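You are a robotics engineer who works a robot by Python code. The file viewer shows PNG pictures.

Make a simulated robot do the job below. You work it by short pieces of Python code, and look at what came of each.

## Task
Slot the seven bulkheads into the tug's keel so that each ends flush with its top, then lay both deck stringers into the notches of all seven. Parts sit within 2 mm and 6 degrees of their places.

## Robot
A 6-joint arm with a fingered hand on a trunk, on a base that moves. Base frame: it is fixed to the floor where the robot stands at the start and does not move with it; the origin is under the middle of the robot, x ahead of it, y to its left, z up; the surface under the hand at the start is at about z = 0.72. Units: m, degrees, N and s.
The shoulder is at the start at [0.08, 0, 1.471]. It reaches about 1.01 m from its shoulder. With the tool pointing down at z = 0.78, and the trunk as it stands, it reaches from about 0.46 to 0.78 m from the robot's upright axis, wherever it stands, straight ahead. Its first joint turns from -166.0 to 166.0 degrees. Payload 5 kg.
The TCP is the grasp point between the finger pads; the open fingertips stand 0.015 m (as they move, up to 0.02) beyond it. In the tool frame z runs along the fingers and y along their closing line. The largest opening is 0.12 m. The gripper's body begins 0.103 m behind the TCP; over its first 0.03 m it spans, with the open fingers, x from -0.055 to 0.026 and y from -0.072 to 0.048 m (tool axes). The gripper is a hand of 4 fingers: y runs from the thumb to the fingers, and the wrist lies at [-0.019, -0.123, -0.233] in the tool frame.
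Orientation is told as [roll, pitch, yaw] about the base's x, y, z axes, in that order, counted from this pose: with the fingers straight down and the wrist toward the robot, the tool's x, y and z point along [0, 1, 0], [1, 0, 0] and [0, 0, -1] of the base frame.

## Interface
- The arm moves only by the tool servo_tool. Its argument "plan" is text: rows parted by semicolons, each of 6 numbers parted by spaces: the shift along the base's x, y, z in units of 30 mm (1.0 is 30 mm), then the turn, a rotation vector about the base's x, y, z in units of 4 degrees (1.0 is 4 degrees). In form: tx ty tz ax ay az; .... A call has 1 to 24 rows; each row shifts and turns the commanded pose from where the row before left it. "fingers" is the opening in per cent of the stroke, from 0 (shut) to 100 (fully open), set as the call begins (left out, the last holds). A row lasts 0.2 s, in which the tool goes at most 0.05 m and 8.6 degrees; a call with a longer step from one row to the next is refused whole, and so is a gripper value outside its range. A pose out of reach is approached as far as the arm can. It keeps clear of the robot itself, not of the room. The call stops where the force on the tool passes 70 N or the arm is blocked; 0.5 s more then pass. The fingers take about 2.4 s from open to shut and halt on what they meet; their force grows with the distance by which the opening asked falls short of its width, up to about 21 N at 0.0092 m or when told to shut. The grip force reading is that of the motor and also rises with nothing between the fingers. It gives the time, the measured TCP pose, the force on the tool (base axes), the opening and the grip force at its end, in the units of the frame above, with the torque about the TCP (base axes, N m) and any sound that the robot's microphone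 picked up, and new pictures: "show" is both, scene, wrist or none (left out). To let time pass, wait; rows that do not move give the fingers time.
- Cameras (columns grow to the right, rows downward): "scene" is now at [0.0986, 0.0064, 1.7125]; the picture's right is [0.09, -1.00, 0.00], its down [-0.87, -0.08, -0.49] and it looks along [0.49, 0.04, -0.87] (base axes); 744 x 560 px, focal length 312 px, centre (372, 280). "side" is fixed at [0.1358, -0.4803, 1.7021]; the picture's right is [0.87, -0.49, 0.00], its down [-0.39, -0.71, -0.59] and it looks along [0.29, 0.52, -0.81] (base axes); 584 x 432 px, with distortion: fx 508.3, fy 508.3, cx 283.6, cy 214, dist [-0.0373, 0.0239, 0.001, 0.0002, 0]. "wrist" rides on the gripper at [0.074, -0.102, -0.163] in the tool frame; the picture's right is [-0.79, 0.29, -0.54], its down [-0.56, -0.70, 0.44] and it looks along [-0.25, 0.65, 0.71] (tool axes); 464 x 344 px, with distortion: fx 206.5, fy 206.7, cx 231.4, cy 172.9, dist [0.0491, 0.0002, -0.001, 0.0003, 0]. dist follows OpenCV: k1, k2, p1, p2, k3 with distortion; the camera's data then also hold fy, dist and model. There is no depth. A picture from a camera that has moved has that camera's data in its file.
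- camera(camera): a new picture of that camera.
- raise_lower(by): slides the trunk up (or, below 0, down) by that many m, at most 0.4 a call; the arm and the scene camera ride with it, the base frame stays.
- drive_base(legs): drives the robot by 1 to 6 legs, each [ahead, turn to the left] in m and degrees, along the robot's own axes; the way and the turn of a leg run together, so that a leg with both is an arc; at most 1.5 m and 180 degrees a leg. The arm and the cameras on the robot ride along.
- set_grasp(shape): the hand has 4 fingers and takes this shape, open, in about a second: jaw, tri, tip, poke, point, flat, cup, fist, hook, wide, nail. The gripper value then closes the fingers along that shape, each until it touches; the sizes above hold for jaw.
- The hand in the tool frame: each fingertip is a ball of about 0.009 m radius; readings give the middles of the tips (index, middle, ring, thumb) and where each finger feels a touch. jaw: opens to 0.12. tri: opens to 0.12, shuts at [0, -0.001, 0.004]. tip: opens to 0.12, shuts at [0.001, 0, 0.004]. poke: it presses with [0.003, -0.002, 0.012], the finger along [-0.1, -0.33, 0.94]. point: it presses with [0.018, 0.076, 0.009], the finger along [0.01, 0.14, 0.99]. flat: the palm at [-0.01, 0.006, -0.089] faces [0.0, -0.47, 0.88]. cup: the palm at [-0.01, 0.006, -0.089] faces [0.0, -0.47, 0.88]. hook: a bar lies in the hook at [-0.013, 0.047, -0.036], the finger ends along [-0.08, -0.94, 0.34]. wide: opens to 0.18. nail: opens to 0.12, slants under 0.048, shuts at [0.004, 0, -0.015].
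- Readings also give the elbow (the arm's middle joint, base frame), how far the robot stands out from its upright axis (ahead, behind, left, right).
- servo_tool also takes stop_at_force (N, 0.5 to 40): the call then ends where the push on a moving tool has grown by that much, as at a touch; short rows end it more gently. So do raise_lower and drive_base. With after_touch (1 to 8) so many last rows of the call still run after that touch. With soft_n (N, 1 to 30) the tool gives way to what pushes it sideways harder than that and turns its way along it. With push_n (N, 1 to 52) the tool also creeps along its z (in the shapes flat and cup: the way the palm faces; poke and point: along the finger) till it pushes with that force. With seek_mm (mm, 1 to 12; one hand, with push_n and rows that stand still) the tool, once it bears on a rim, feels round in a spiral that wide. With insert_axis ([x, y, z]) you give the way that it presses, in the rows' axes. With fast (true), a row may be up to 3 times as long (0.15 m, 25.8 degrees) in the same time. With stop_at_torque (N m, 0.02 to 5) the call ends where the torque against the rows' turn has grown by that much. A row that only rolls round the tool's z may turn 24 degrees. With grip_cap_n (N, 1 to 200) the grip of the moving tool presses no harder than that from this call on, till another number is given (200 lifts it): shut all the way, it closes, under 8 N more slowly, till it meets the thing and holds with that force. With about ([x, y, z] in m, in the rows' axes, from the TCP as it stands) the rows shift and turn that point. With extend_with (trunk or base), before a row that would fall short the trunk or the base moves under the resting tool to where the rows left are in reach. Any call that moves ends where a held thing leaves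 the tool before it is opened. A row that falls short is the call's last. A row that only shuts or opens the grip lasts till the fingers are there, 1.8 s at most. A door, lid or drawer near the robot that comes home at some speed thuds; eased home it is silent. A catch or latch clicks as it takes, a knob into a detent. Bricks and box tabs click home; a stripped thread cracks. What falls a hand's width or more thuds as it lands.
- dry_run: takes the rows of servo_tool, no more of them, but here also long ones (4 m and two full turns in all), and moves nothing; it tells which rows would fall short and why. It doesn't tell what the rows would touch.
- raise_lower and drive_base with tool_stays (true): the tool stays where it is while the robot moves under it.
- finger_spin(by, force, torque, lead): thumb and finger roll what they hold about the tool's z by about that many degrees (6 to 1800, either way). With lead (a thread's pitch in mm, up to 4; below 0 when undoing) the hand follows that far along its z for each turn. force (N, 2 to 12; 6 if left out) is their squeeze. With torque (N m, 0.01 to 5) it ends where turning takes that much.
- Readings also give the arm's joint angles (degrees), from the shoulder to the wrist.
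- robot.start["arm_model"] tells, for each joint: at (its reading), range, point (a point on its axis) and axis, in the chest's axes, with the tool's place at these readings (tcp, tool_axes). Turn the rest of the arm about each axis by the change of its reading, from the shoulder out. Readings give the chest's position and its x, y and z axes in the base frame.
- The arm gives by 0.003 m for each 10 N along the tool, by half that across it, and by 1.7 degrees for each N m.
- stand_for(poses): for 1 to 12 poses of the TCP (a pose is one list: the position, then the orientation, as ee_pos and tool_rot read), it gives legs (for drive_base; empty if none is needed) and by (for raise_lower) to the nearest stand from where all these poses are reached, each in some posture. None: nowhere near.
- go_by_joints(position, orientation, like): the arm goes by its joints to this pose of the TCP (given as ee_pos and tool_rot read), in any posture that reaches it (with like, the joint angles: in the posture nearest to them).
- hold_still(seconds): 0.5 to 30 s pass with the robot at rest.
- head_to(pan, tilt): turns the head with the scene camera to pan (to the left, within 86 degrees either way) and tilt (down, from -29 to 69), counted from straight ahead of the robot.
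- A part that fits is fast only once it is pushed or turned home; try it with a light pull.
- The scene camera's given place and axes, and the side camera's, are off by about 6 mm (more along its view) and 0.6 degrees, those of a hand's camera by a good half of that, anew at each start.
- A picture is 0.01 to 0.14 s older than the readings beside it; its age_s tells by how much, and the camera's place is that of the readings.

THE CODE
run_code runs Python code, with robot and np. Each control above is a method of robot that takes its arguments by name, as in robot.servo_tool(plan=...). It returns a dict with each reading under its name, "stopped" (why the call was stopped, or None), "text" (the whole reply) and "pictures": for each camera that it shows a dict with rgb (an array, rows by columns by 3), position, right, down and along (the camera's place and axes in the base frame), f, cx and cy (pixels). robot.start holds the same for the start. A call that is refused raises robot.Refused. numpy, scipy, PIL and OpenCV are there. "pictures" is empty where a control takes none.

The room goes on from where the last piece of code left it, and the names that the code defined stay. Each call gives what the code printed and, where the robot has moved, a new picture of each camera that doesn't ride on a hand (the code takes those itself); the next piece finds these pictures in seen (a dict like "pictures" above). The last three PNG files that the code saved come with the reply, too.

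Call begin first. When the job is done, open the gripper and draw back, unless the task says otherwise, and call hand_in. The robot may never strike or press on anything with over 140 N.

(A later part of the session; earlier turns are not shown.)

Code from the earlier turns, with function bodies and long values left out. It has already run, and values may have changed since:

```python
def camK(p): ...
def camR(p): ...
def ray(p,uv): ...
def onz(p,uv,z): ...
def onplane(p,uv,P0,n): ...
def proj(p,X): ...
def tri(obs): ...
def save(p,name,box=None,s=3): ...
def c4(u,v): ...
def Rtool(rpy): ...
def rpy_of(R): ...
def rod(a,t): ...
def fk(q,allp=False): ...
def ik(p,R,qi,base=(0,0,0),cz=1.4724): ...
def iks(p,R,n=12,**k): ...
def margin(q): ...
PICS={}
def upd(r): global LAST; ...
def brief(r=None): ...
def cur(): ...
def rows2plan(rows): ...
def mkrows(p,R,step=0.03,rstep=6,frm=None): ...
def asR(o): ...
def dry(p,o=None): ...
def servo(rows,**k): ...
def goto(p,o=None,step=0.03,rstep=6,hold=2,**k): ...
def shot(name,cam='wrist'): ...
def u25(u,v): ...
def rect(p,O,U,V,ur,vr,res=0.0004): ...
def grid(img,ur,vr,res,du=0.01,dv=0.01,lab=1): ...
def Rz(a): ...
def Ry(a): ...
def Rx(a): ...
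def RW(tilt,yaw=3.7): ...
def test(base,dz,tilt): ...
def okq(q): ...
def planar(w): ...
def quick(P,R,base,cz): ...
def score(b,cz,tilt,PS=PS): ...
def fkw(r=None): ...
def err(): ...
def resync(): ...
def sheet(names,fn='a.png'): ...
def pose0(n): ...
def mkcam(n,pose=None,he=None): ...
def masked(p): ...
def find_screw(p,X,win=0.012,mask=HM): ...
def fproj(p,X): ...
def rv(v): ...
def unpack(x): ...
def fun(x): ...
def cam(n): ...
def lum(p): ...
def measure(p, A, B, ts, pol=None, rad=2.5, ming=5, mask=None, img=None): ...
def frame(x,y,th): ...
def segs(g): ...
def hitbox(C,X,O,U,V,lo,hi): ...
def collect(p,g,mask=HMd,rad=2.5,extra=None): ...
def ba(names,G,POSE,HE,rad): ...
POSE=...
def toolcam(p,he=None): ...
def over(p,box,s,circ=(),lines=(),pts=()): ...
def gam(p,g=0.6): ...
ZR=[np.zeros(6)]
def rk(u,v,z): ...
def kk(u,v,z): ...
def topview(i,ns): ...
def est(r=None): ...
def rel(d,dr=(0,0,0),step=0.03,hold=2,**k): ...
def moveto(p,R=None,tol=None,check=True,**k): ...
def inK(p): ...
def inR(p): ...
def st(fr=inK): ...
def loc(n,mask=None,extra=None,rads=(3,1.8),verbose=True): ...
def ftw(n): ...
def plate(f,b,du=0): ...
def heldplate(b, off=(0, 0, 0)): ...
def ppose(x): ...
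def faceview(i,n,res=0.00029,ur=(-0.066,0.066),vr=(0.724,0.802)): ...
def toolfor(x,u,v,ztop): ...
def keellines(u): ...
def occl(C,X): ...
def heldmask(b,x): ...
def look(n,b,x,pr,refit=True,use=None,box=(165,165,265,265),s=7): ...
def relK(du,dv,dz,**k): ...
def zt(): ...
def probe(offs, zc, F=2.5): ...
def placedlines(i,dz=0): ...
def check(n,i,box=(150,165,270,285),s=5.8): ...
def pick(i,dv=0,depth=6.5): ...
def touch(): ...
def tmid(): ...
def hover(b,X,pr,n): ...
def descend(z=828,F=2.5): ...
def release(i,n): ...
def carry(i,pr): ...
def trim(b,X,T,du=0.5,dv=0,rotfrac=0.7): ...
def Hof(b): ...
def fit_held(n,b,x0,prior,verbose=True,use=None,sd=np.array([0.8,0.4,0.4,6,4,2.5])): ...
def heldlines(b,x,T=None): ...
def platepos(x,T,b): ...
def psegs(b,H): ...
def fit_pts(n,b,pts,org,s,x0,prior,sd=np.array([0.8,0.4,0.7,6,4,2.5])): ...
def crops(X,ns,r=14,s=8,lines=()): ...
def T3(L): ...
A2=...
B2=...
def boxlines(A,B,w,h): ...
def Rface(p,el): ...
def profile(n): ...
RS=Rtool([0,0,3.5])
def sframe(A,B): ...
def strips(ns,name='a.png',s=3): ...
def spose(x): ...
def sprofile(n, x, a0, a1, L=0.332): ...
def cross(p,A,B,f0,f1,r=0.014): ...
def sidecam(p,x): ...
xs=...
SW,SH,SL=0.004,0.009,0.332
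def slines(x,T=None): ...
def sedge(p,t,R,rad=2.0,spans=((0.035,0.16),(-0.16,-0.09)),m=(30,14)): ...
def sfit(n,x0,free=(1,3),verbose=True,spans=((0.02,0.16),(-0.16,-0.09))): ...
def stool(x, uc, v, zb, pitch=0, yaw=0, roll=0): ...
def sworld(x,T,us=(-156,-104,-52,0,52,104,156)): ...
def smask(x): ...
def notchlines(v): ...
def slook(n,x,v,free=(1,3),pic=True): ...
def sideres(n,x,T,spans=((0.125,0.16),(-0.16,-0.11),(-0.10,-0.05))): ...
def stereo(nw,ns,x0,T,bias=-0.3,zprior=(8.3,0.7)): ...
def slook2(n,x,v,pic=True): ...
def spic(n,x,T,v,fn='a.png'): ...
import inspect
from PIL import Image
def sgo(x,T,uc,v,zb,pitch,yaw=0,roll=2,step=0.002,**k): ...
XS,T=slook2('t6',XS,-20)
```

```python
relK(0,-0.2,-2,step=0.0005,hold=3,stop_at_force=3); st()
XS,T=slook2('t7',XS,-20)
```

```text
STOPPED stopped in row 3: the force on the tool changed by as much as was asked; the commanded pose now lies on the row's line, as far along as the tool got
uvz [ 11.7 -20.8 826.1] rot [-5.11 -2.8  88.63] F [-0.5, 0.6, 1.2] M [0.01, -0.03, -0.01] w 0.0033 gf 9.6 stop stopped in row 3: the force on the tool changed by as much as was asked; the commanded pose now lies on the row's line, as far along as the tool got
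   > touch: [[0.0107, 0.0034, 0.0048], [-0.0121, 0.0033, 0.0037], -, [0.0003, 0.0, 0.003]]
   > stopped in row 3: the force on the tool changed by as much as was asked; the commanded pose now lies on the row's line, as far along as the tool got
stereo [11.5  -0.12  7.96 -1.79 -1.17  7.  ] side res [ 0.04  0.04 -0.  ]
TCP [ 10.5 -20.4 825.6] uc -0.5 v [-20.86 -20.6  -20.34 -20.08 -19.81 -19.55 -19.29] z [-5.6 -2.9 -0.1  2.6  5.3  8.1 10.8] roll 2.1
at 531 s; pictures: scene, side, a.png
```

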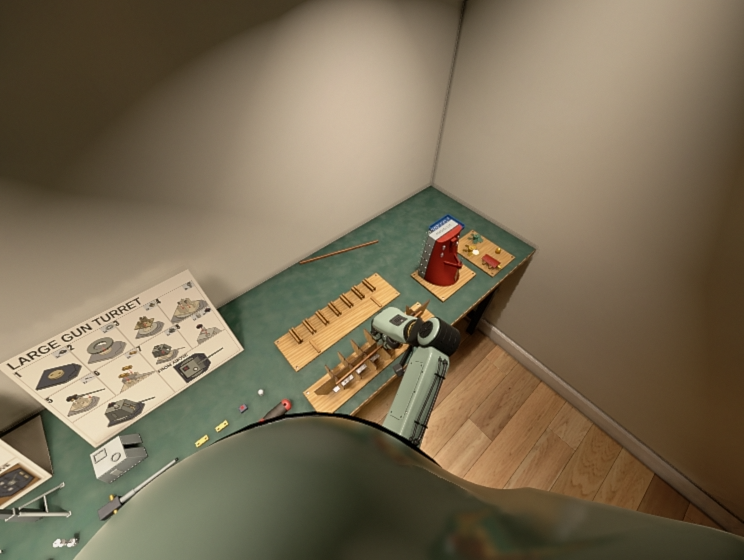

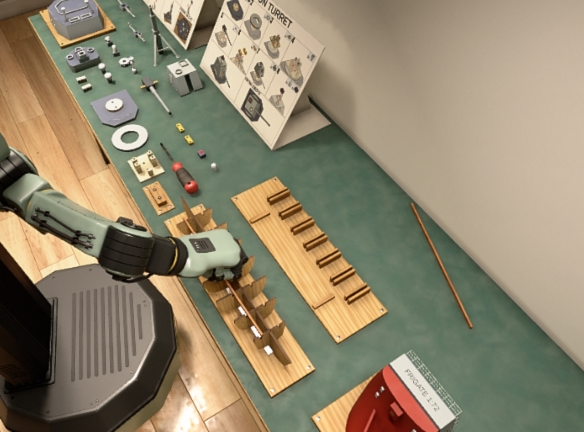

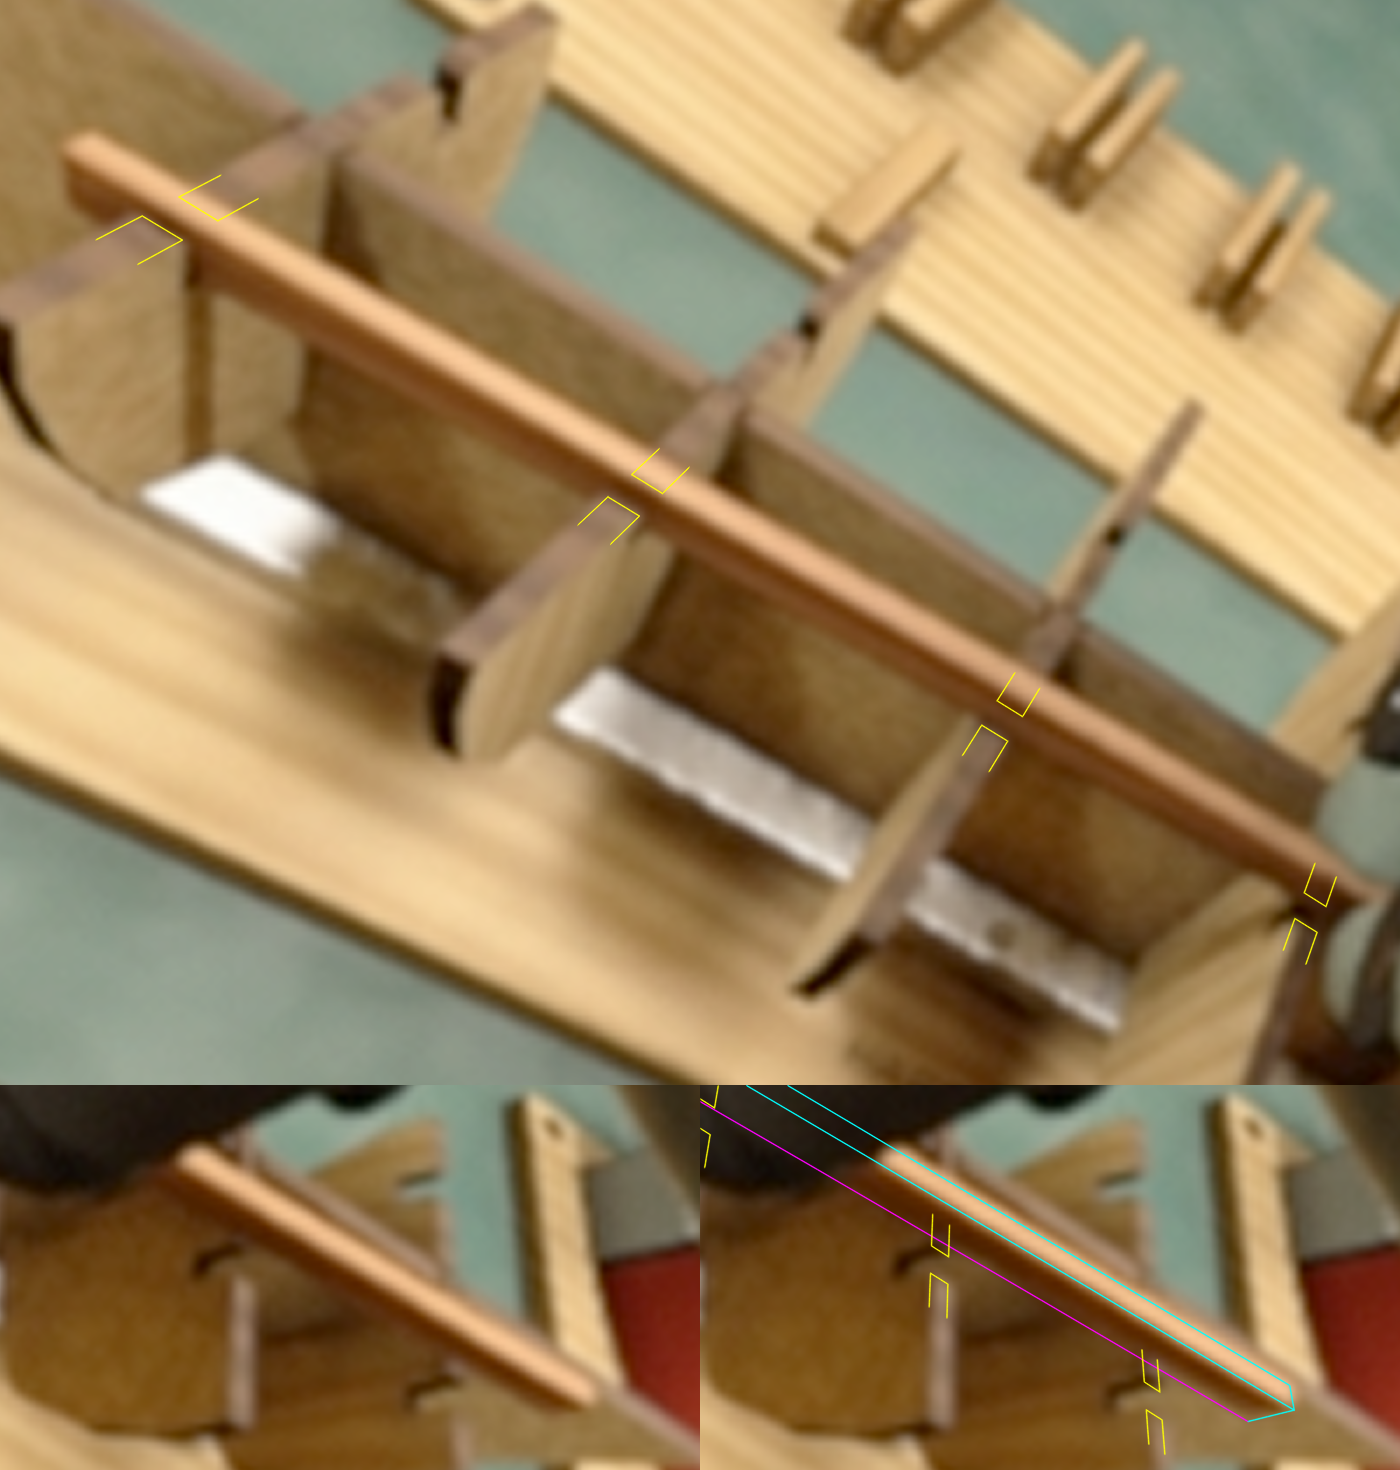

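```python
relK(0,0,0.4,hold=1)
servo(ZR*6,fingers=8); st()
shot('t8'); shot('t8s','side')
Image.fromarray(PICS['t8']['rgb']).resize((1392,1032),Image.LANCZOS).save('b.png')
```

```text
uvz [ 11.3 -20.8 826.5] rot [-5.06 -2.83 88.61] F [-0.14, 0.01, -0.04] M [-0.03, 0.03, -0.01] w 0.0113 gf 0.1 stop None
at 534 s; pictures: scene, side, b.png
```

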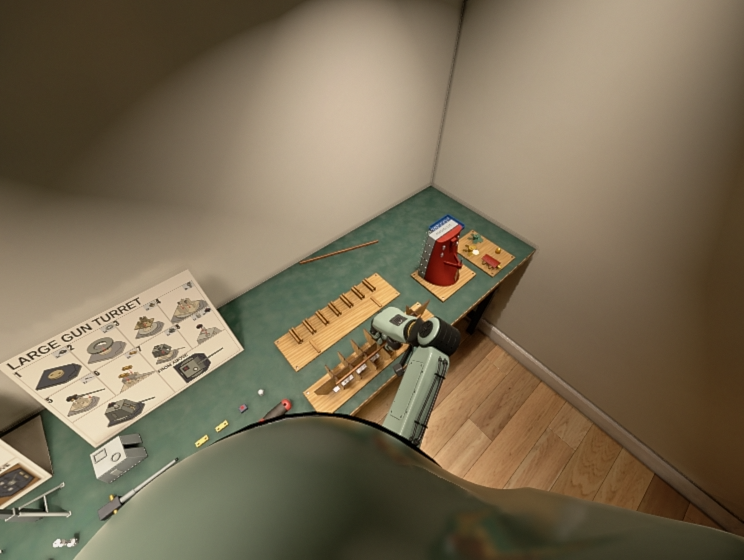

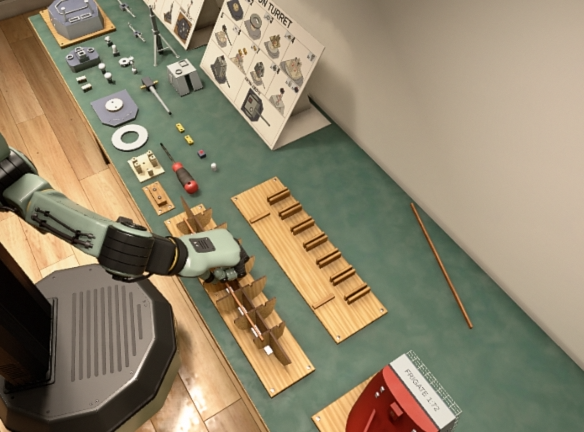

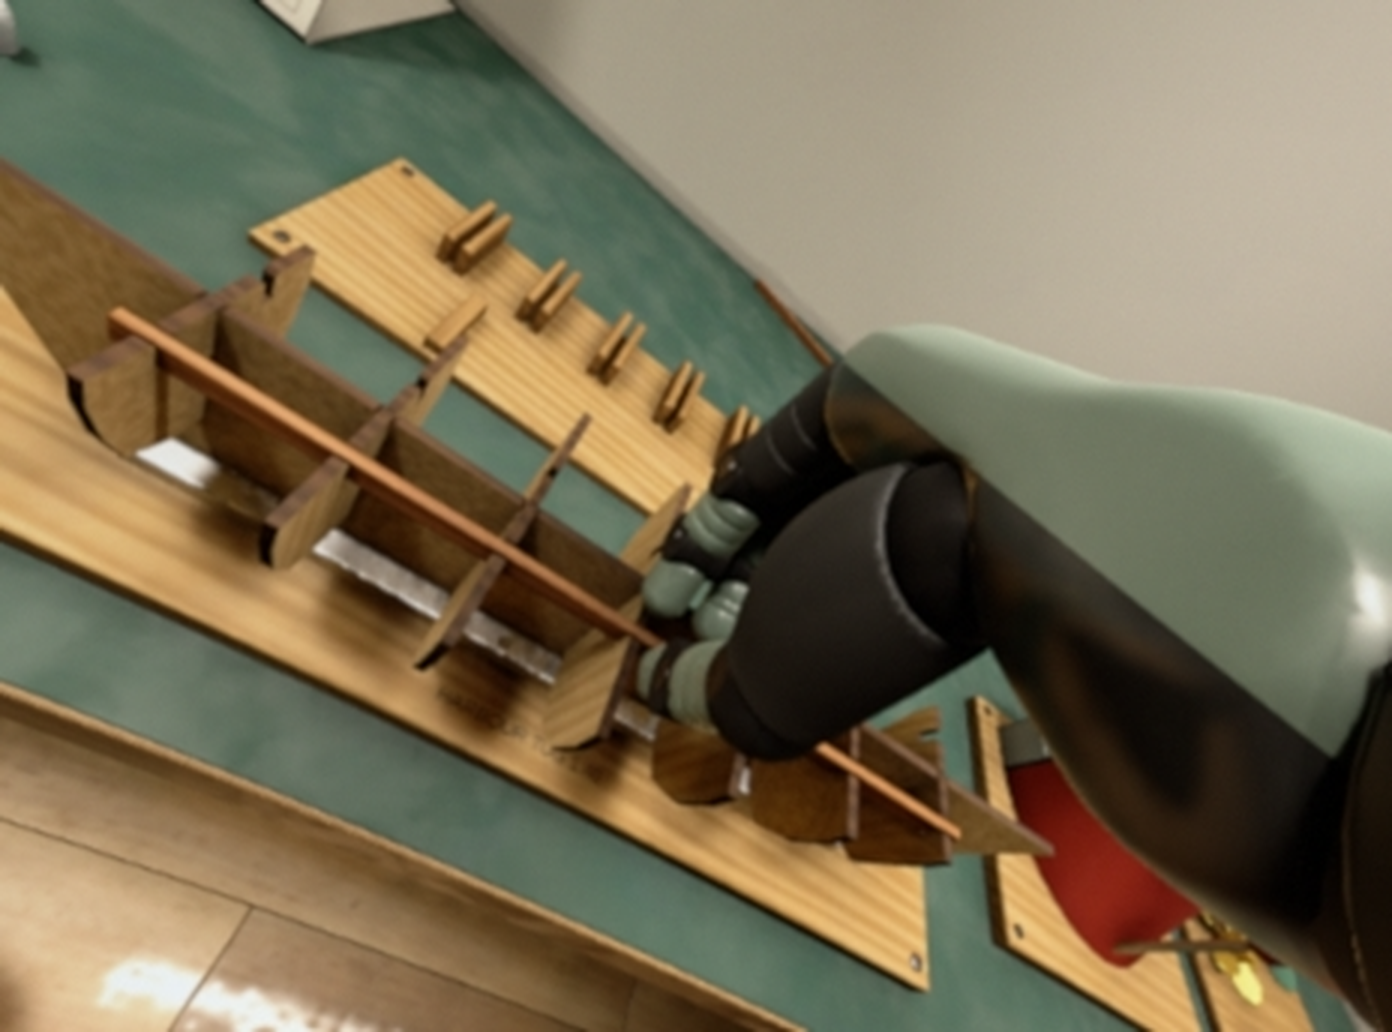

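```python
relK(0,0,25,step=0.006,hold=3); st()
shot('t9'); shot('t9s','side')
Image.fromarray(PICS['t9']['rgb']).resize((1392,1032),Image.LANCZOS).save('b.png')
```

```text
uvz [ 11.2 -20.9 850.3] rot [-5.06 -2.84 88.62] F [-0.02, 0.1, 0.26] M [-0.01, 0.03, -0.01] w 0.0113 gf 0.1 stop None
at 536 s; pictures: scene, side, b.png
```

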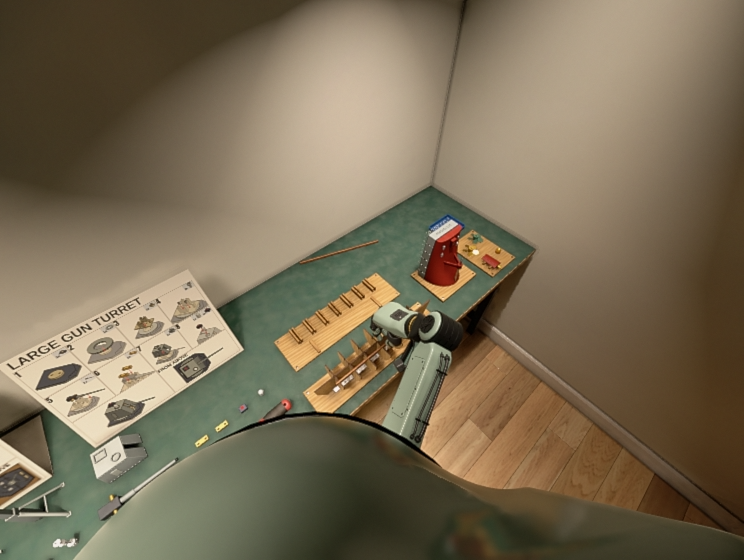

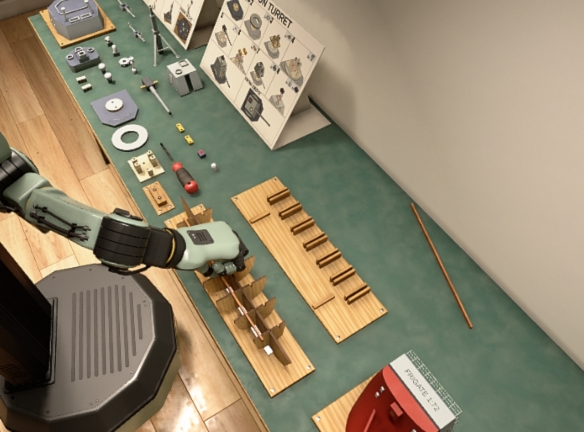

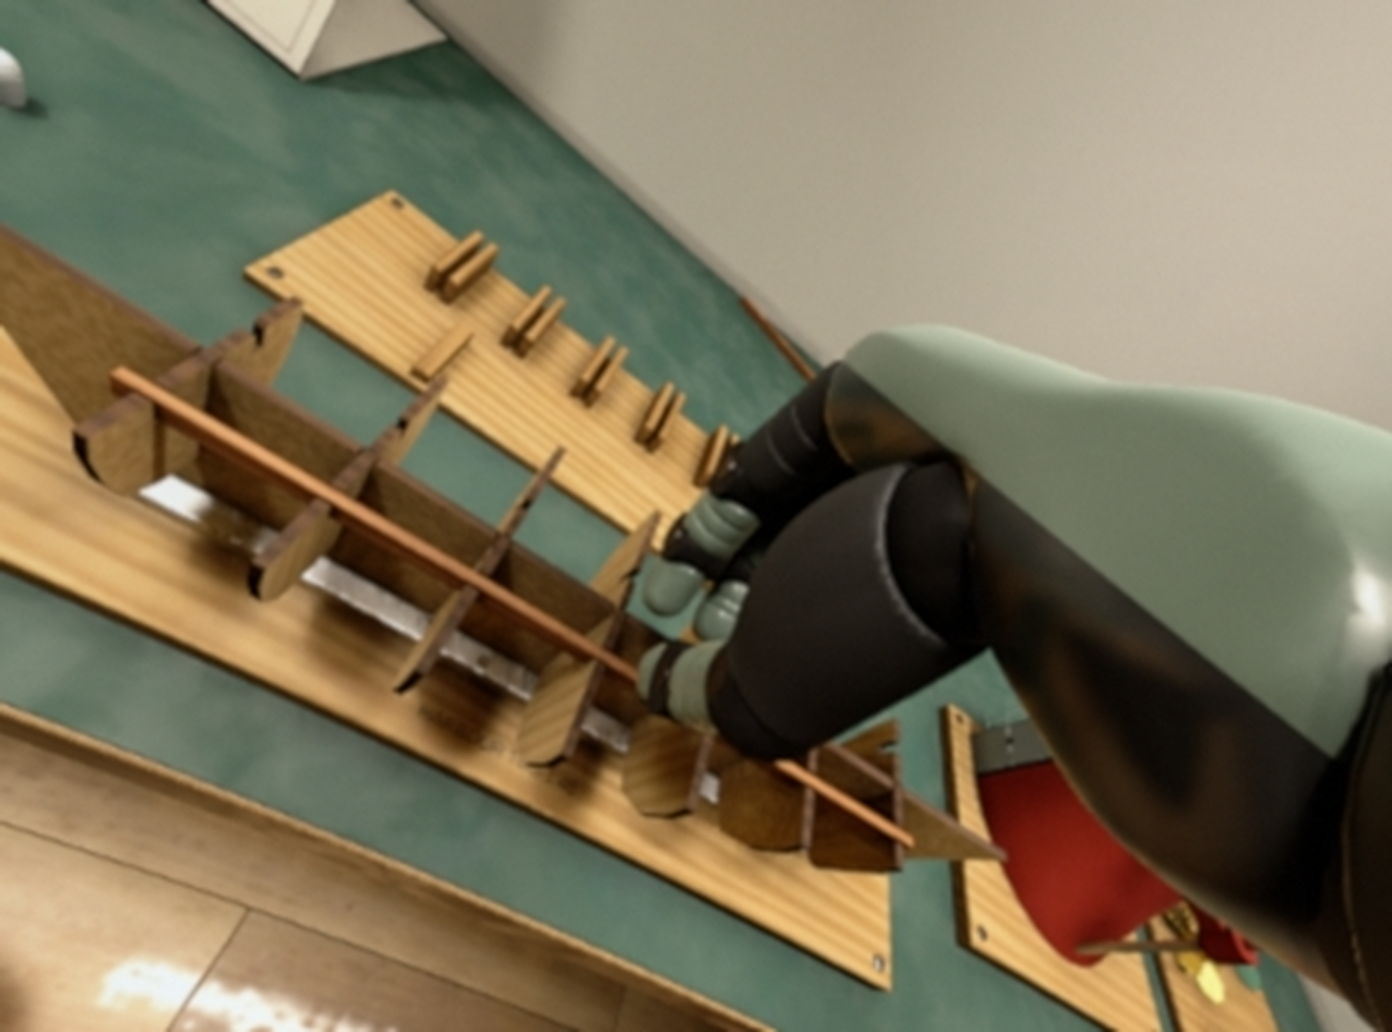

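```python
def idl(v,uc=0,dz=0): return boxlines(kk(uc-166,v,810+dz),kk(uc+166,v,810+dz),SW,SH)
def endpic(n,v,us,r=22,s=8,uc=0,dz=0):
    return np.vstack([np.hstack([crops(kk(u,v,808),[n],r,s) for u in us]),np.hstack([crops(kk(u,v,808),[n],r,s,lines=idl(v,uc,dz)) for u in us])])
loc('t9',extra=occl)
a=endpic('t9',-20,(-158,-104,-52,0))
moveto(kk(185,-20,850),step=0.02,hold=3); st(); shot('t10'); loc('t10',extra=occl)
b=endpic('t10',-20,(0,52,104,158))
Image.fromarray(np.vstack([a,b])).save('a.png')
Image.fromarray(PICS['t10']['rgb']).resize((1392,1032),Image.LANCZOS).save('b.png')
```

```text
loc t9 71 mad 0.10 [ 0.23  0.41 -0.22  0.01 -0.02 -0.01] sd [0.14 0.27 0.23]
uvz [186.6 -21.4 852. ] rot [-5.13 -2.87 88.63] F [0.01, -0.42, -0.07] M [-0.02, -0.01, -0.02] w 0.0114 gf 0.0 stop None
loc t10 72 mad 0.20 [ 0.09  1.03  3.14  0.01  0.8  -0.1 ] sd [0.24 0.35 0.49]
at 538 s; pictures: scene, side, a.png, b.png
```

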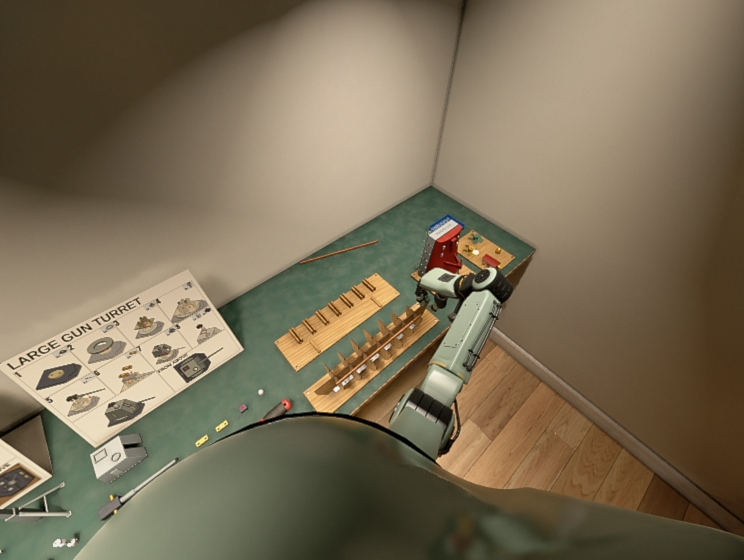

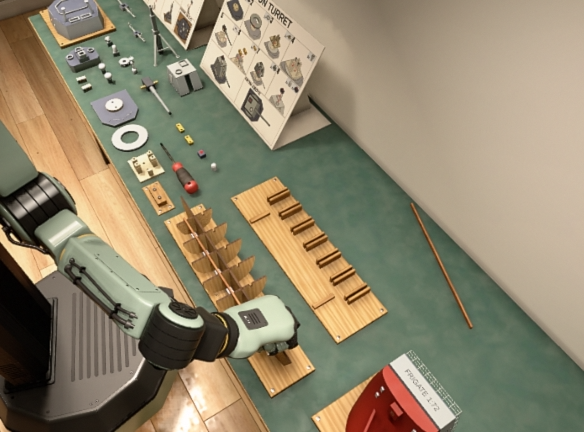

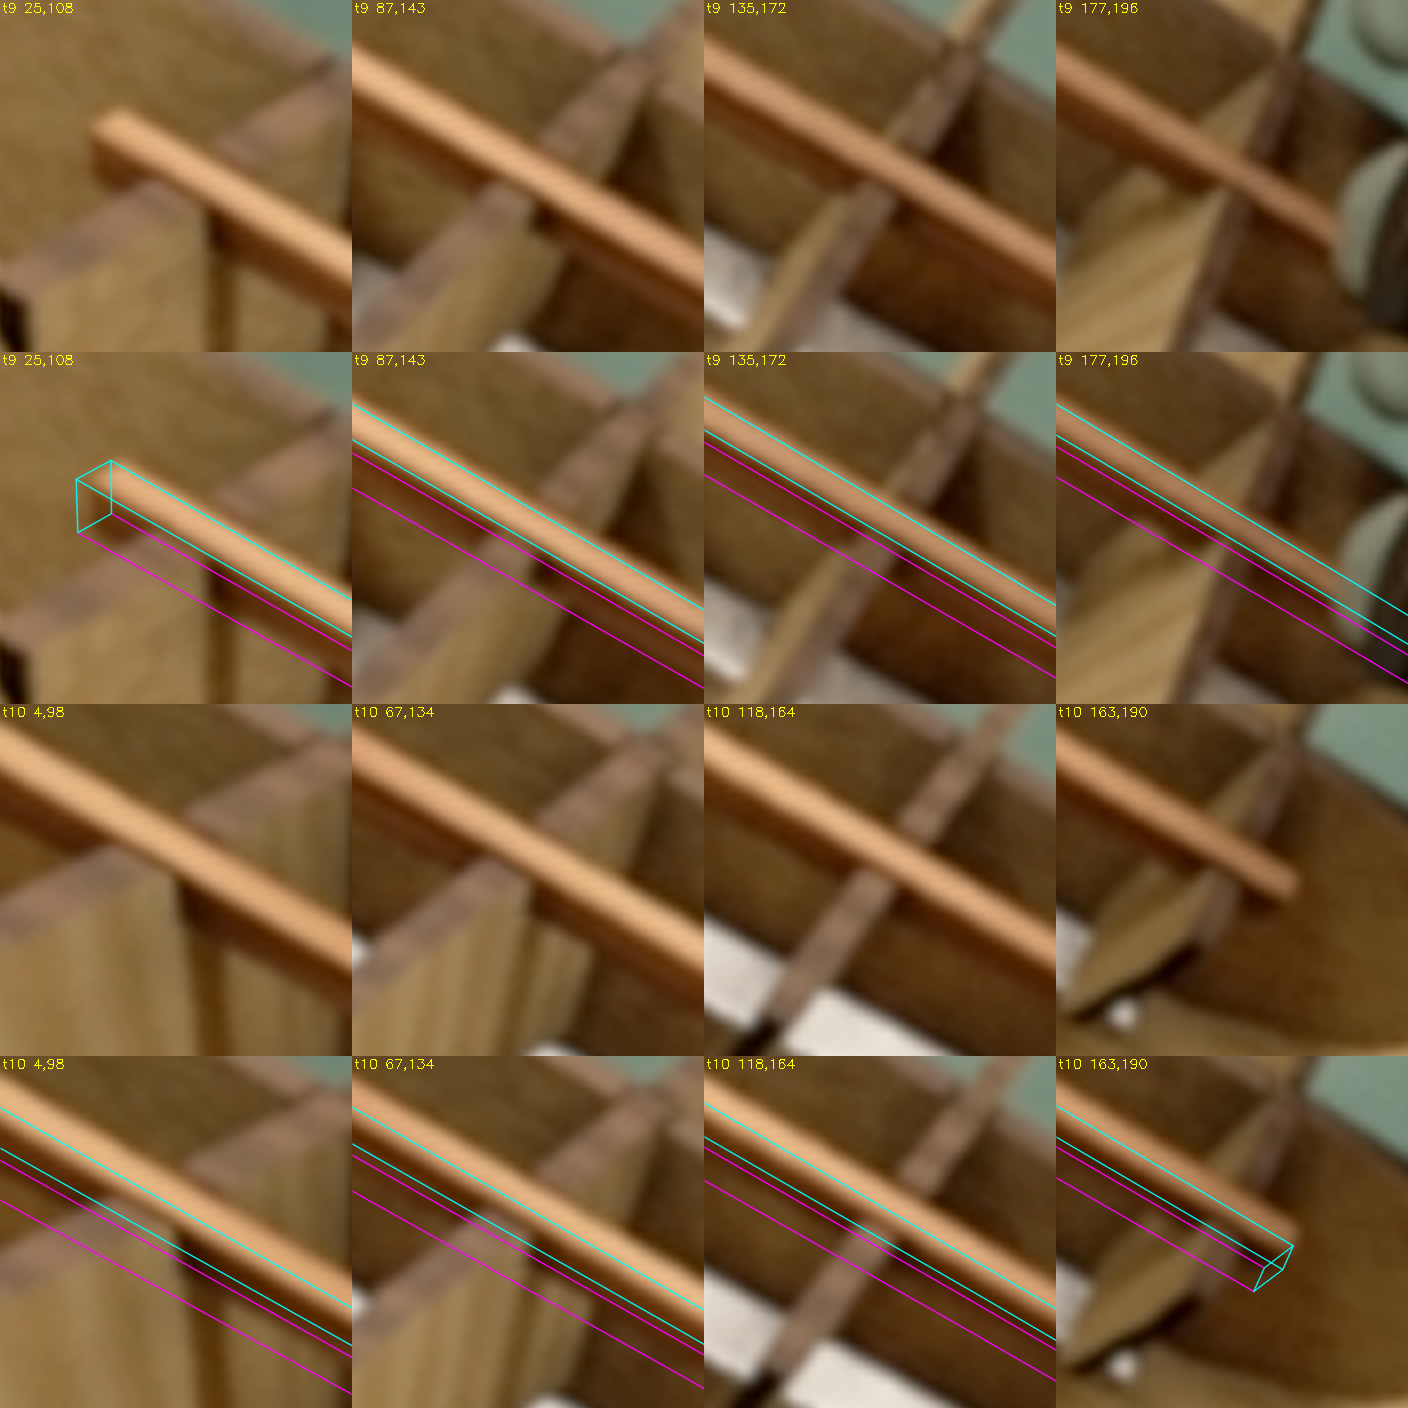

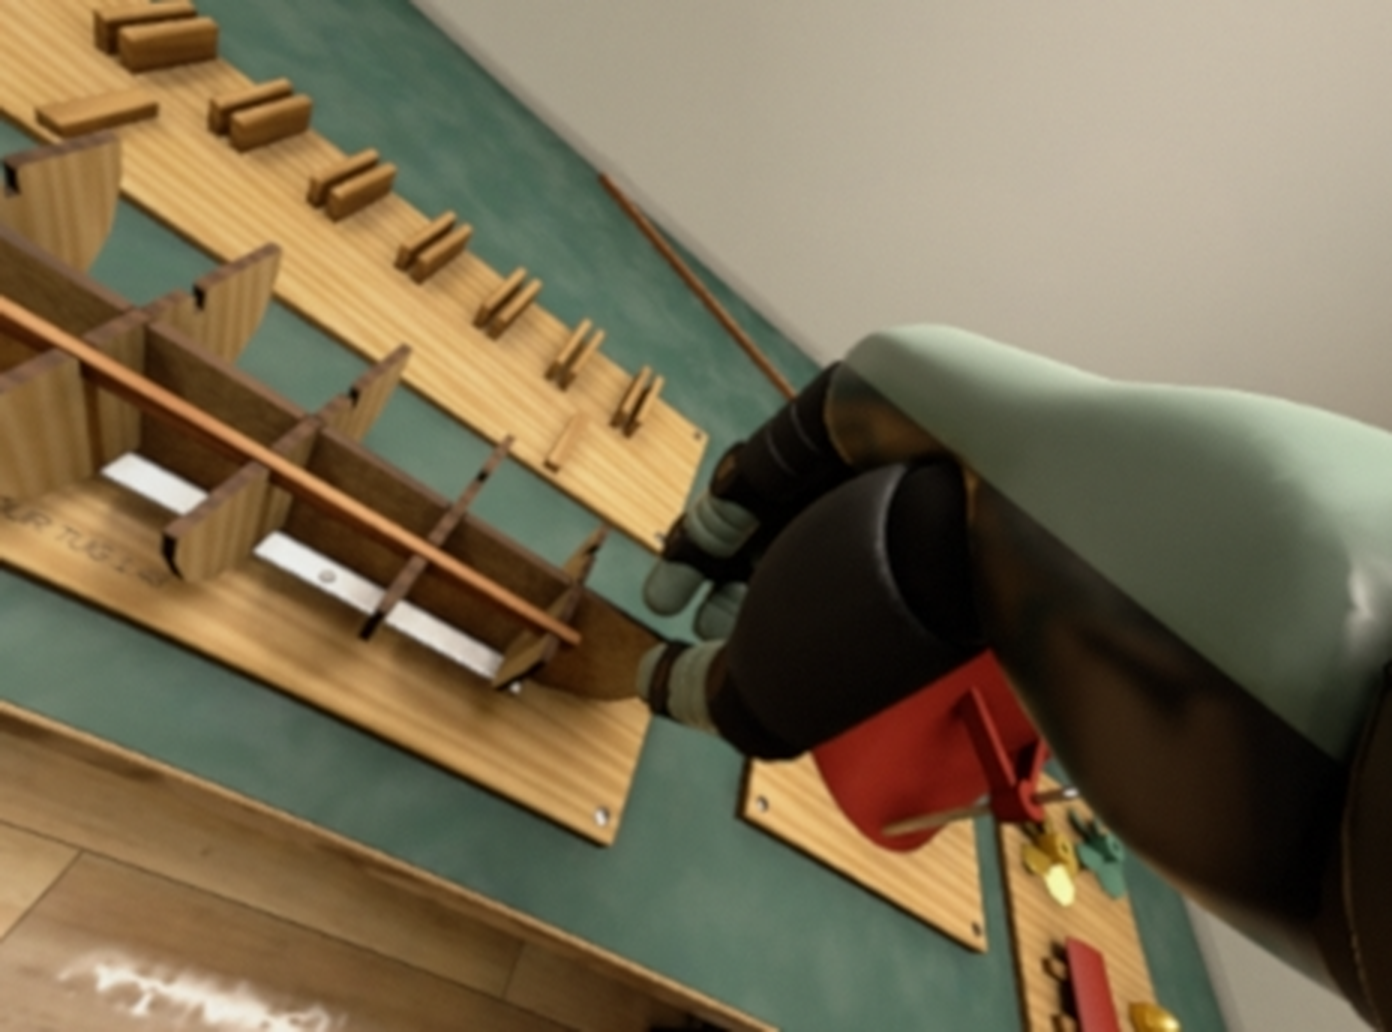

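```python
r=upd(robot.hold_still(seconds=0.5)); shot('t11'); loc('t11',extra=occl); print(inK(POSE['t11'][0]), inK(POSE['t10'][0]), inK(pose0('t11')[0]), inK(pose0('t10')[0]), PICS['t10'].get('age_s'))
b=endpic('t11',-20,(0,52,104,158))
POSE.pop('t10'); a=endpic('t10',-20,(0,52,104,158))
Image.fromarray(np.vstack([a,b])).save('a.png')
```

```text
loc t11 62 mad 0.08 [ 0.18  0.25 -0.24  0.02 -0.01 -0.03] sd [0.2  0.27 0.37]
[186.5818 -21.3829 851.5366] [185.6256 -21.2117 855.1517] [186.8238 -21.5745 851.7735] [186.6486 -21.3645 852.0128] 0.019
at 539 s; pictures: scene, side, a.png
```

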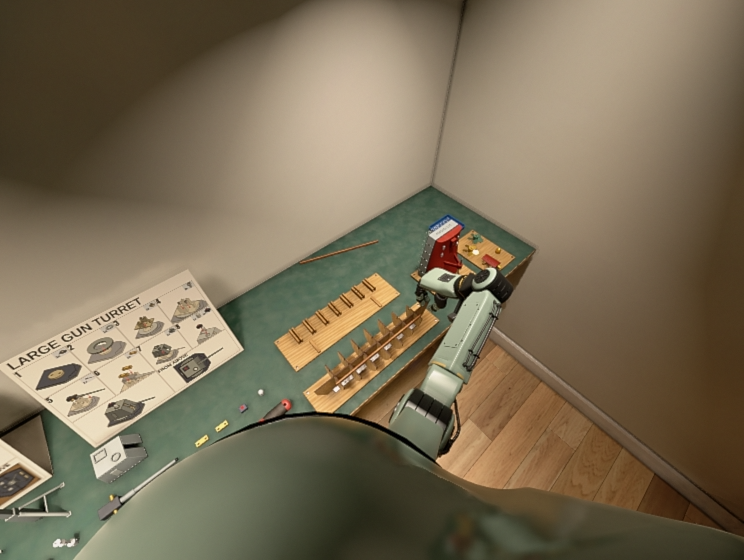

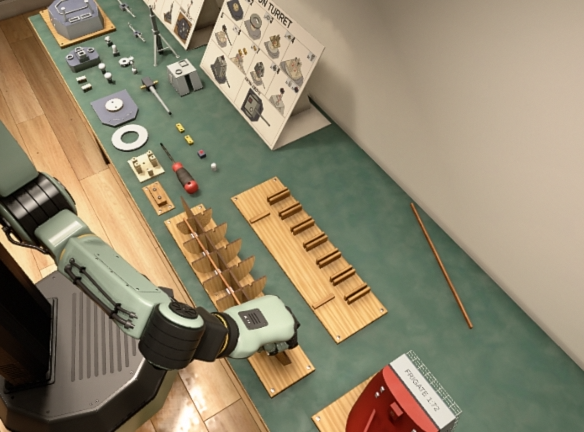

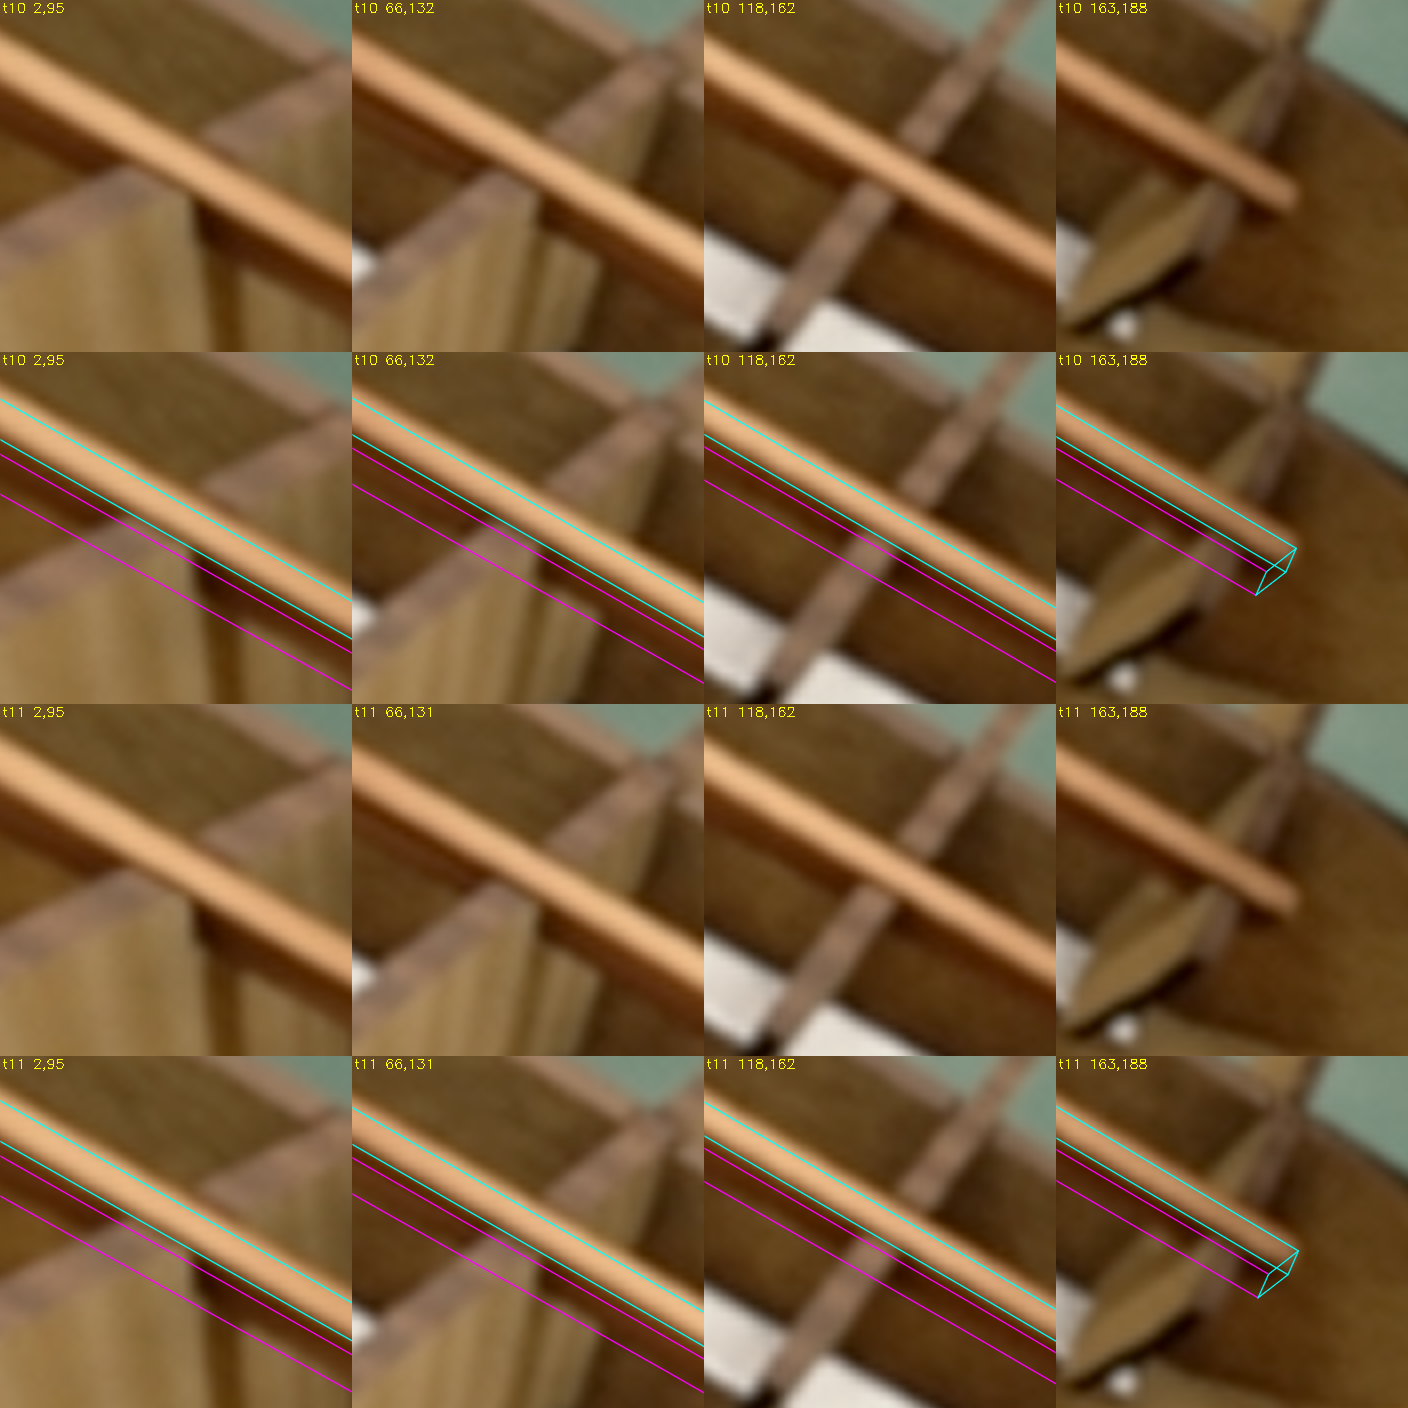

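```python
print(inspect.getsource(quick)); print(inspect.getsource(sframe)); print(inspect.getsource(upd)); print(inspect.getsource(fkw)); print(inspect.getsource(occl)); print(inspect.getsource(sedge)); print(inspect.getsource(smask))
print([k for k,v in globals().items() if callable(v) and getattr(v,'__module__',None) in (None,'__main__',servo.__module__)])
moveto(kk(100,-20,900),step=0.02,hold=0)
moveto(kk(60,0,1000),RS,step=0.03,hold=2); st()
C2=(A2+B2)/2; R2=sframe(A2,B2); print(C2,rpy_of(R2))
for base in [(0,0,0),(-0.03,0.05,-15),(-0.05,0.05,-15),(-0.06,0.1,-15),(-0.04,0.1,-15)]:
    print(base,[quick(np.r_[C2[:2],z],R2,base,1.396) for z in (0.735,0.9)])
```

```text
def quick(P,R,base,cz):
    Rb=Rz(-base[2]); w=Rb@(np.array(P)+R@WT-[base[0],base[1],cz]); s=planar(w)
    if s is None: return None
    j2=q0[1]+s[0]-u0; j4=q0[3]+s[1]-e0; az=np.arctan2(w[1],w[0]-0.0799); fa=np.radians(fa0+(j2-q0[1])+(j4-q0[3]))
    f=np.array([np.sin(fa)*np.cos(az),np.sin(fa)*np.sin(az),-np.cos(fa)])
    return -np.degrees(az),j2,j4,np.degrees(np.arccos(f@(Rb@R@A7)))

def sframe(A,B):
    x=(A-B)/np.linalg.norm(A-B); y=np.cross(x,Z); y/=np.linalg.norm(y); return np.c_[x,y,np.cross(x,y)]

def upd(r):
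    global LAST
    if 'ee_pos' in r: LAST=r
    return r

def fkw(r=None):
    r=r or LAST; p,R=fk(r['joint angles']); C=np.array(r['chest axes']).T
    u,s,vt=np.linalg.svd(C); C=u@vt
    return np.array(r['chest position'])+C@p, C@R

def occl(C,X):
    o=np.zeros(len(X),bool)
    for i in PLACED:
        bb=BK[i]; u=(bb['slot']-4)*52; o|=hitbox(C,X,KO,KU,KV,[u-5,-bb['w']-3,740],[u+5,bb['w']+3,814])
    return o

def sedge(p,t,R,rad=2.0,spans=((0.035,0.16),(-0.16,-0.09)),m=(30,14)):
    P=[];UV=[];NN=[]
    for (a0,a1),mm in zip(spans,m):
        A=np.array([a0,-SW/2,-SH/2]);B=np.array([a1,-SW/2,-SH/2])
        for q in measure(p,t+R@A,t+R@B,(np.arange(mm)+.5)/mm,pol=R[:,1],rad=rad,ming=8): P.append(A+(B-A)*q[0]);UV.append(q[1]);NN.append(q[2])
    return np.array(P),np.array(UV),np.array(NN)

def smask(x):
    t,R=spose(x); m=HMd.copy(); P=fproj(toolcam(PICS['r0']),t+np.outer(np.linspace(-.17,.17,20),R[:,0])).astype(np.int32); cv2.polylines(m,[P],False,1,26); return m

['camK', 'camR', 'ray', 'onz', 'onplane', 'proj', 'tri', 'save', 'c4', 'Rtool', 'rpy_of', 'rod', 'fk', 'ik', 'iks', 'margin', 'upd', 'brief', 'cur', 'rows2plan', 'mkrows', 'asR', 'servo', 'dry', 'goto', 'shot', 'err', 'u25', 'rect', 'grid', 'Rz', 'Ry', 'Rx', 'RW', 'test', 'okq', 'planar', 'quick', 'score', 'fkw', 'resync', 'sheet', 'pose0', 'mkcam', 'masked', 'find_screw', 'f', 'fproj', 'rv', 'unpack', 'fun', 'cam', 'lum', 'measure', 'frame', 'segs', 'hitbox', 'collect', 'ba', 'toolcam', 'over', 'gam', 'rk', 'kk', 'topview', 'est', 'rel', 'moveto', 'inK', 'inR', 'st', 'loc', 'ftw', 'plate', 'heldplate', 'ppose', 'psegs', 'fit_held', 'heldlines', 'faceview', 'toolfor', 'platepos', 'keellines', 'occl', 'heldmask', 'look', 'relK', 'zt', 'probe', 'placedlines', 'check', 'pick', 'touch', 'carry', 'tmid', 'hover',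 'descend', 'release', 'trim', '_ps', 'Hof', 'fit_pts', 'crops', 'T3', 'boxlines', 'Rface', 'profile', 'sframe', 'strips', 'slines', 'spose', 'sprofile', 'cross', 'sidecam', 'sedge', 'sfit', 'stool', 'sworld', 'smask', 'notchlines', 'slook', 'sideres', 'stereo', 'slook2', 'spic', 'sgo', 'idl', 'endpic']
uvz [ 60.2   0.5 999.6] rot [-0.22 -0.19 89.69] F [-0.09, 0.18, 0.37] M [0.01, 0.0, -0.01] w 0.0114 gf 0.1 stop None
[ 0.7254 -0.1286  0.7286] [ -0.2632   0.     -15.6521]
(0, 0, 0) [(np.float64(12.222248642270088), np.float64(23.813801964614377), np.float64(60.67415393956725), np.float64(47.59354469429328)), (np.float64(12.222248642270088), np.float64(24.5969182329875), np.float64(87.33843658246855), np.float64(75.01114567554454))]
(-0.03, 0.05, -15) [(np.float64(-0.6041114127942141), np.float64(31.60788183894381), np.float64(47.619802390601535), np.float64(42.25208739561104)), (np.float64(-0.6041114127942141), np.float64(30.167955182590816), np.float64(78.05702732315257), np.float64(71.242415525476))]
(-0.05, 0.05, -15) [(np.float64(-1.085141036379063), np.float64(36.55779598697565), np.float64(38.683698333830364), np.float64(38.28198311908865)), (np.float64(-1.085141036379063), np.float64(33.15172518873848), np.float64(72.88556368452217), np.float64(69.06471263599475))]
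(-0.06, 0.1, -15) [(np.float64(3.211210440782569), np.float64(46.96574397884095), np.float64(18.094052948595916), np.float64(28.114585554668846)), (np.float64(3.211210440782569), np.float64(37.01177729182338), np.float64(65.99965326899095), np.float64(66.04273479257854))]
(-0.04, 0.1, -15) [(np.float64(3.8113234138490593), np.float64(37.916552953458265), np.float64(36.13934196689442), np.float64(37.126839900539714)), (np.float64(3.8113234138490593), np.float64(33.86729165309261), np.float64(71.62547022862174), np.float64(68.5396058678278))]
at 541 s; pictures: scene, side
```

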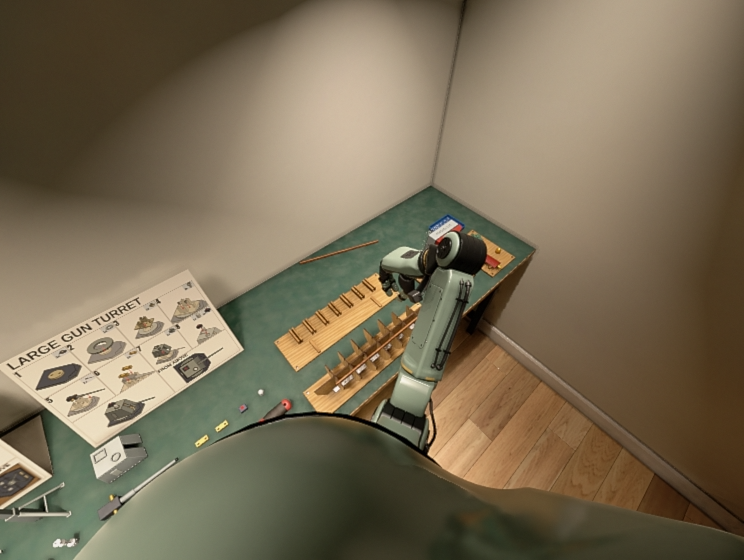

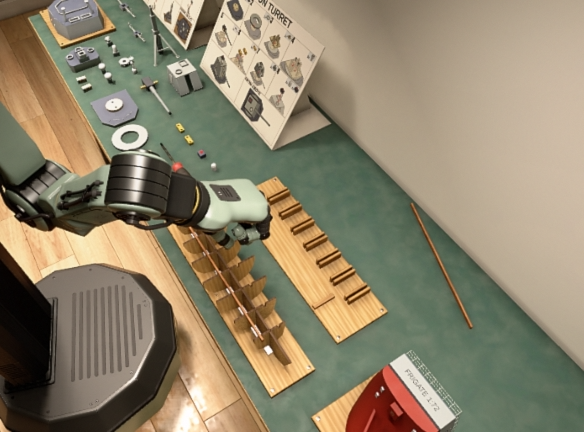

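```python
p=seen['scene']
for uv in [(433,185),(537,249),(300,259),(360,414)]: print(uv,onz(p,*uv,0.72) if onz.__code__.co_argcount==4 else onz(p,uv,0.72))
for uv in [(483,333),(740,535)]: print('floor',uv,onz(p,*uv,0.0) if onz.__code__.co_argcount==4 else onz(p,uv,0.0))
ps=sidecam(seen['side'],xs)
for uv in [(345,131),(420,200),(500,272),(583,347)]: print('side',uv,onz(ps,*uv,0.72) if onz.__code__.co_argcount==4 else onz(ps,uv,0.72))
for base in [(-0.2,0.03,0),(-0.23,0.03,0),(-0.26,0.03,0)]:
    print(base,[np.round(quick(kk(26,20,z),RS,base,1.396),1) for z in (826,900)])
print(np.round(quick(np.r_[C2[:2],0.735],R2,(-0.02,0.03,0),1.396),1))
Image.fromarray(seen['side']['rgb'][120:380,320:584]).resize((1056,1040),Image.LANCZOS).save('a.png')
```

```text
(433, 185) [[ 0.8261 -0.7402  0.72  ]]
(537, 249) [[ 0.2528 -0.7662  0.72  ]]
(300, 259) [[0.8017 0.0261 0.72  ]]
(360, 414) [[0.1833 0.1878 0.72  ]]
floor (483, 333) [[ 0.2667 -0.7536  0.    ]]
floor (740, 535) [[-0.9855 -0.8531  0.    ]]
side (345, 131) [[0.7688 0.3207 0.72  ]]
side (420, 200) [[0.7985 0.031  0.72  ]]
side (500, 272) [[ 0.8279 -0.2171  0.72  ]]
side (583, 347) [[ 0.853  -0.4306  0.72  ]]
(-0.2, 0.03, 0) [array([  9.2,  -8.3, 116.8,  72.4]), array([  9.2,  -4.8, 126.5,  85.4])]
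(-0.23, 0.03, 0) [array([  8.4,  -4.1, 112.7,  72.3]), array([  8.4,  -0.7, 122.2,  85.1])]
(-0.26, 0.03, 0) [array([  7.7,  -0. , 108.3,  72. ]), array([  7.7,   3.3, 117.6,  84.4])]
[14.8 29.  52.2 44.2]
at 541 s; pictures: a.png
```

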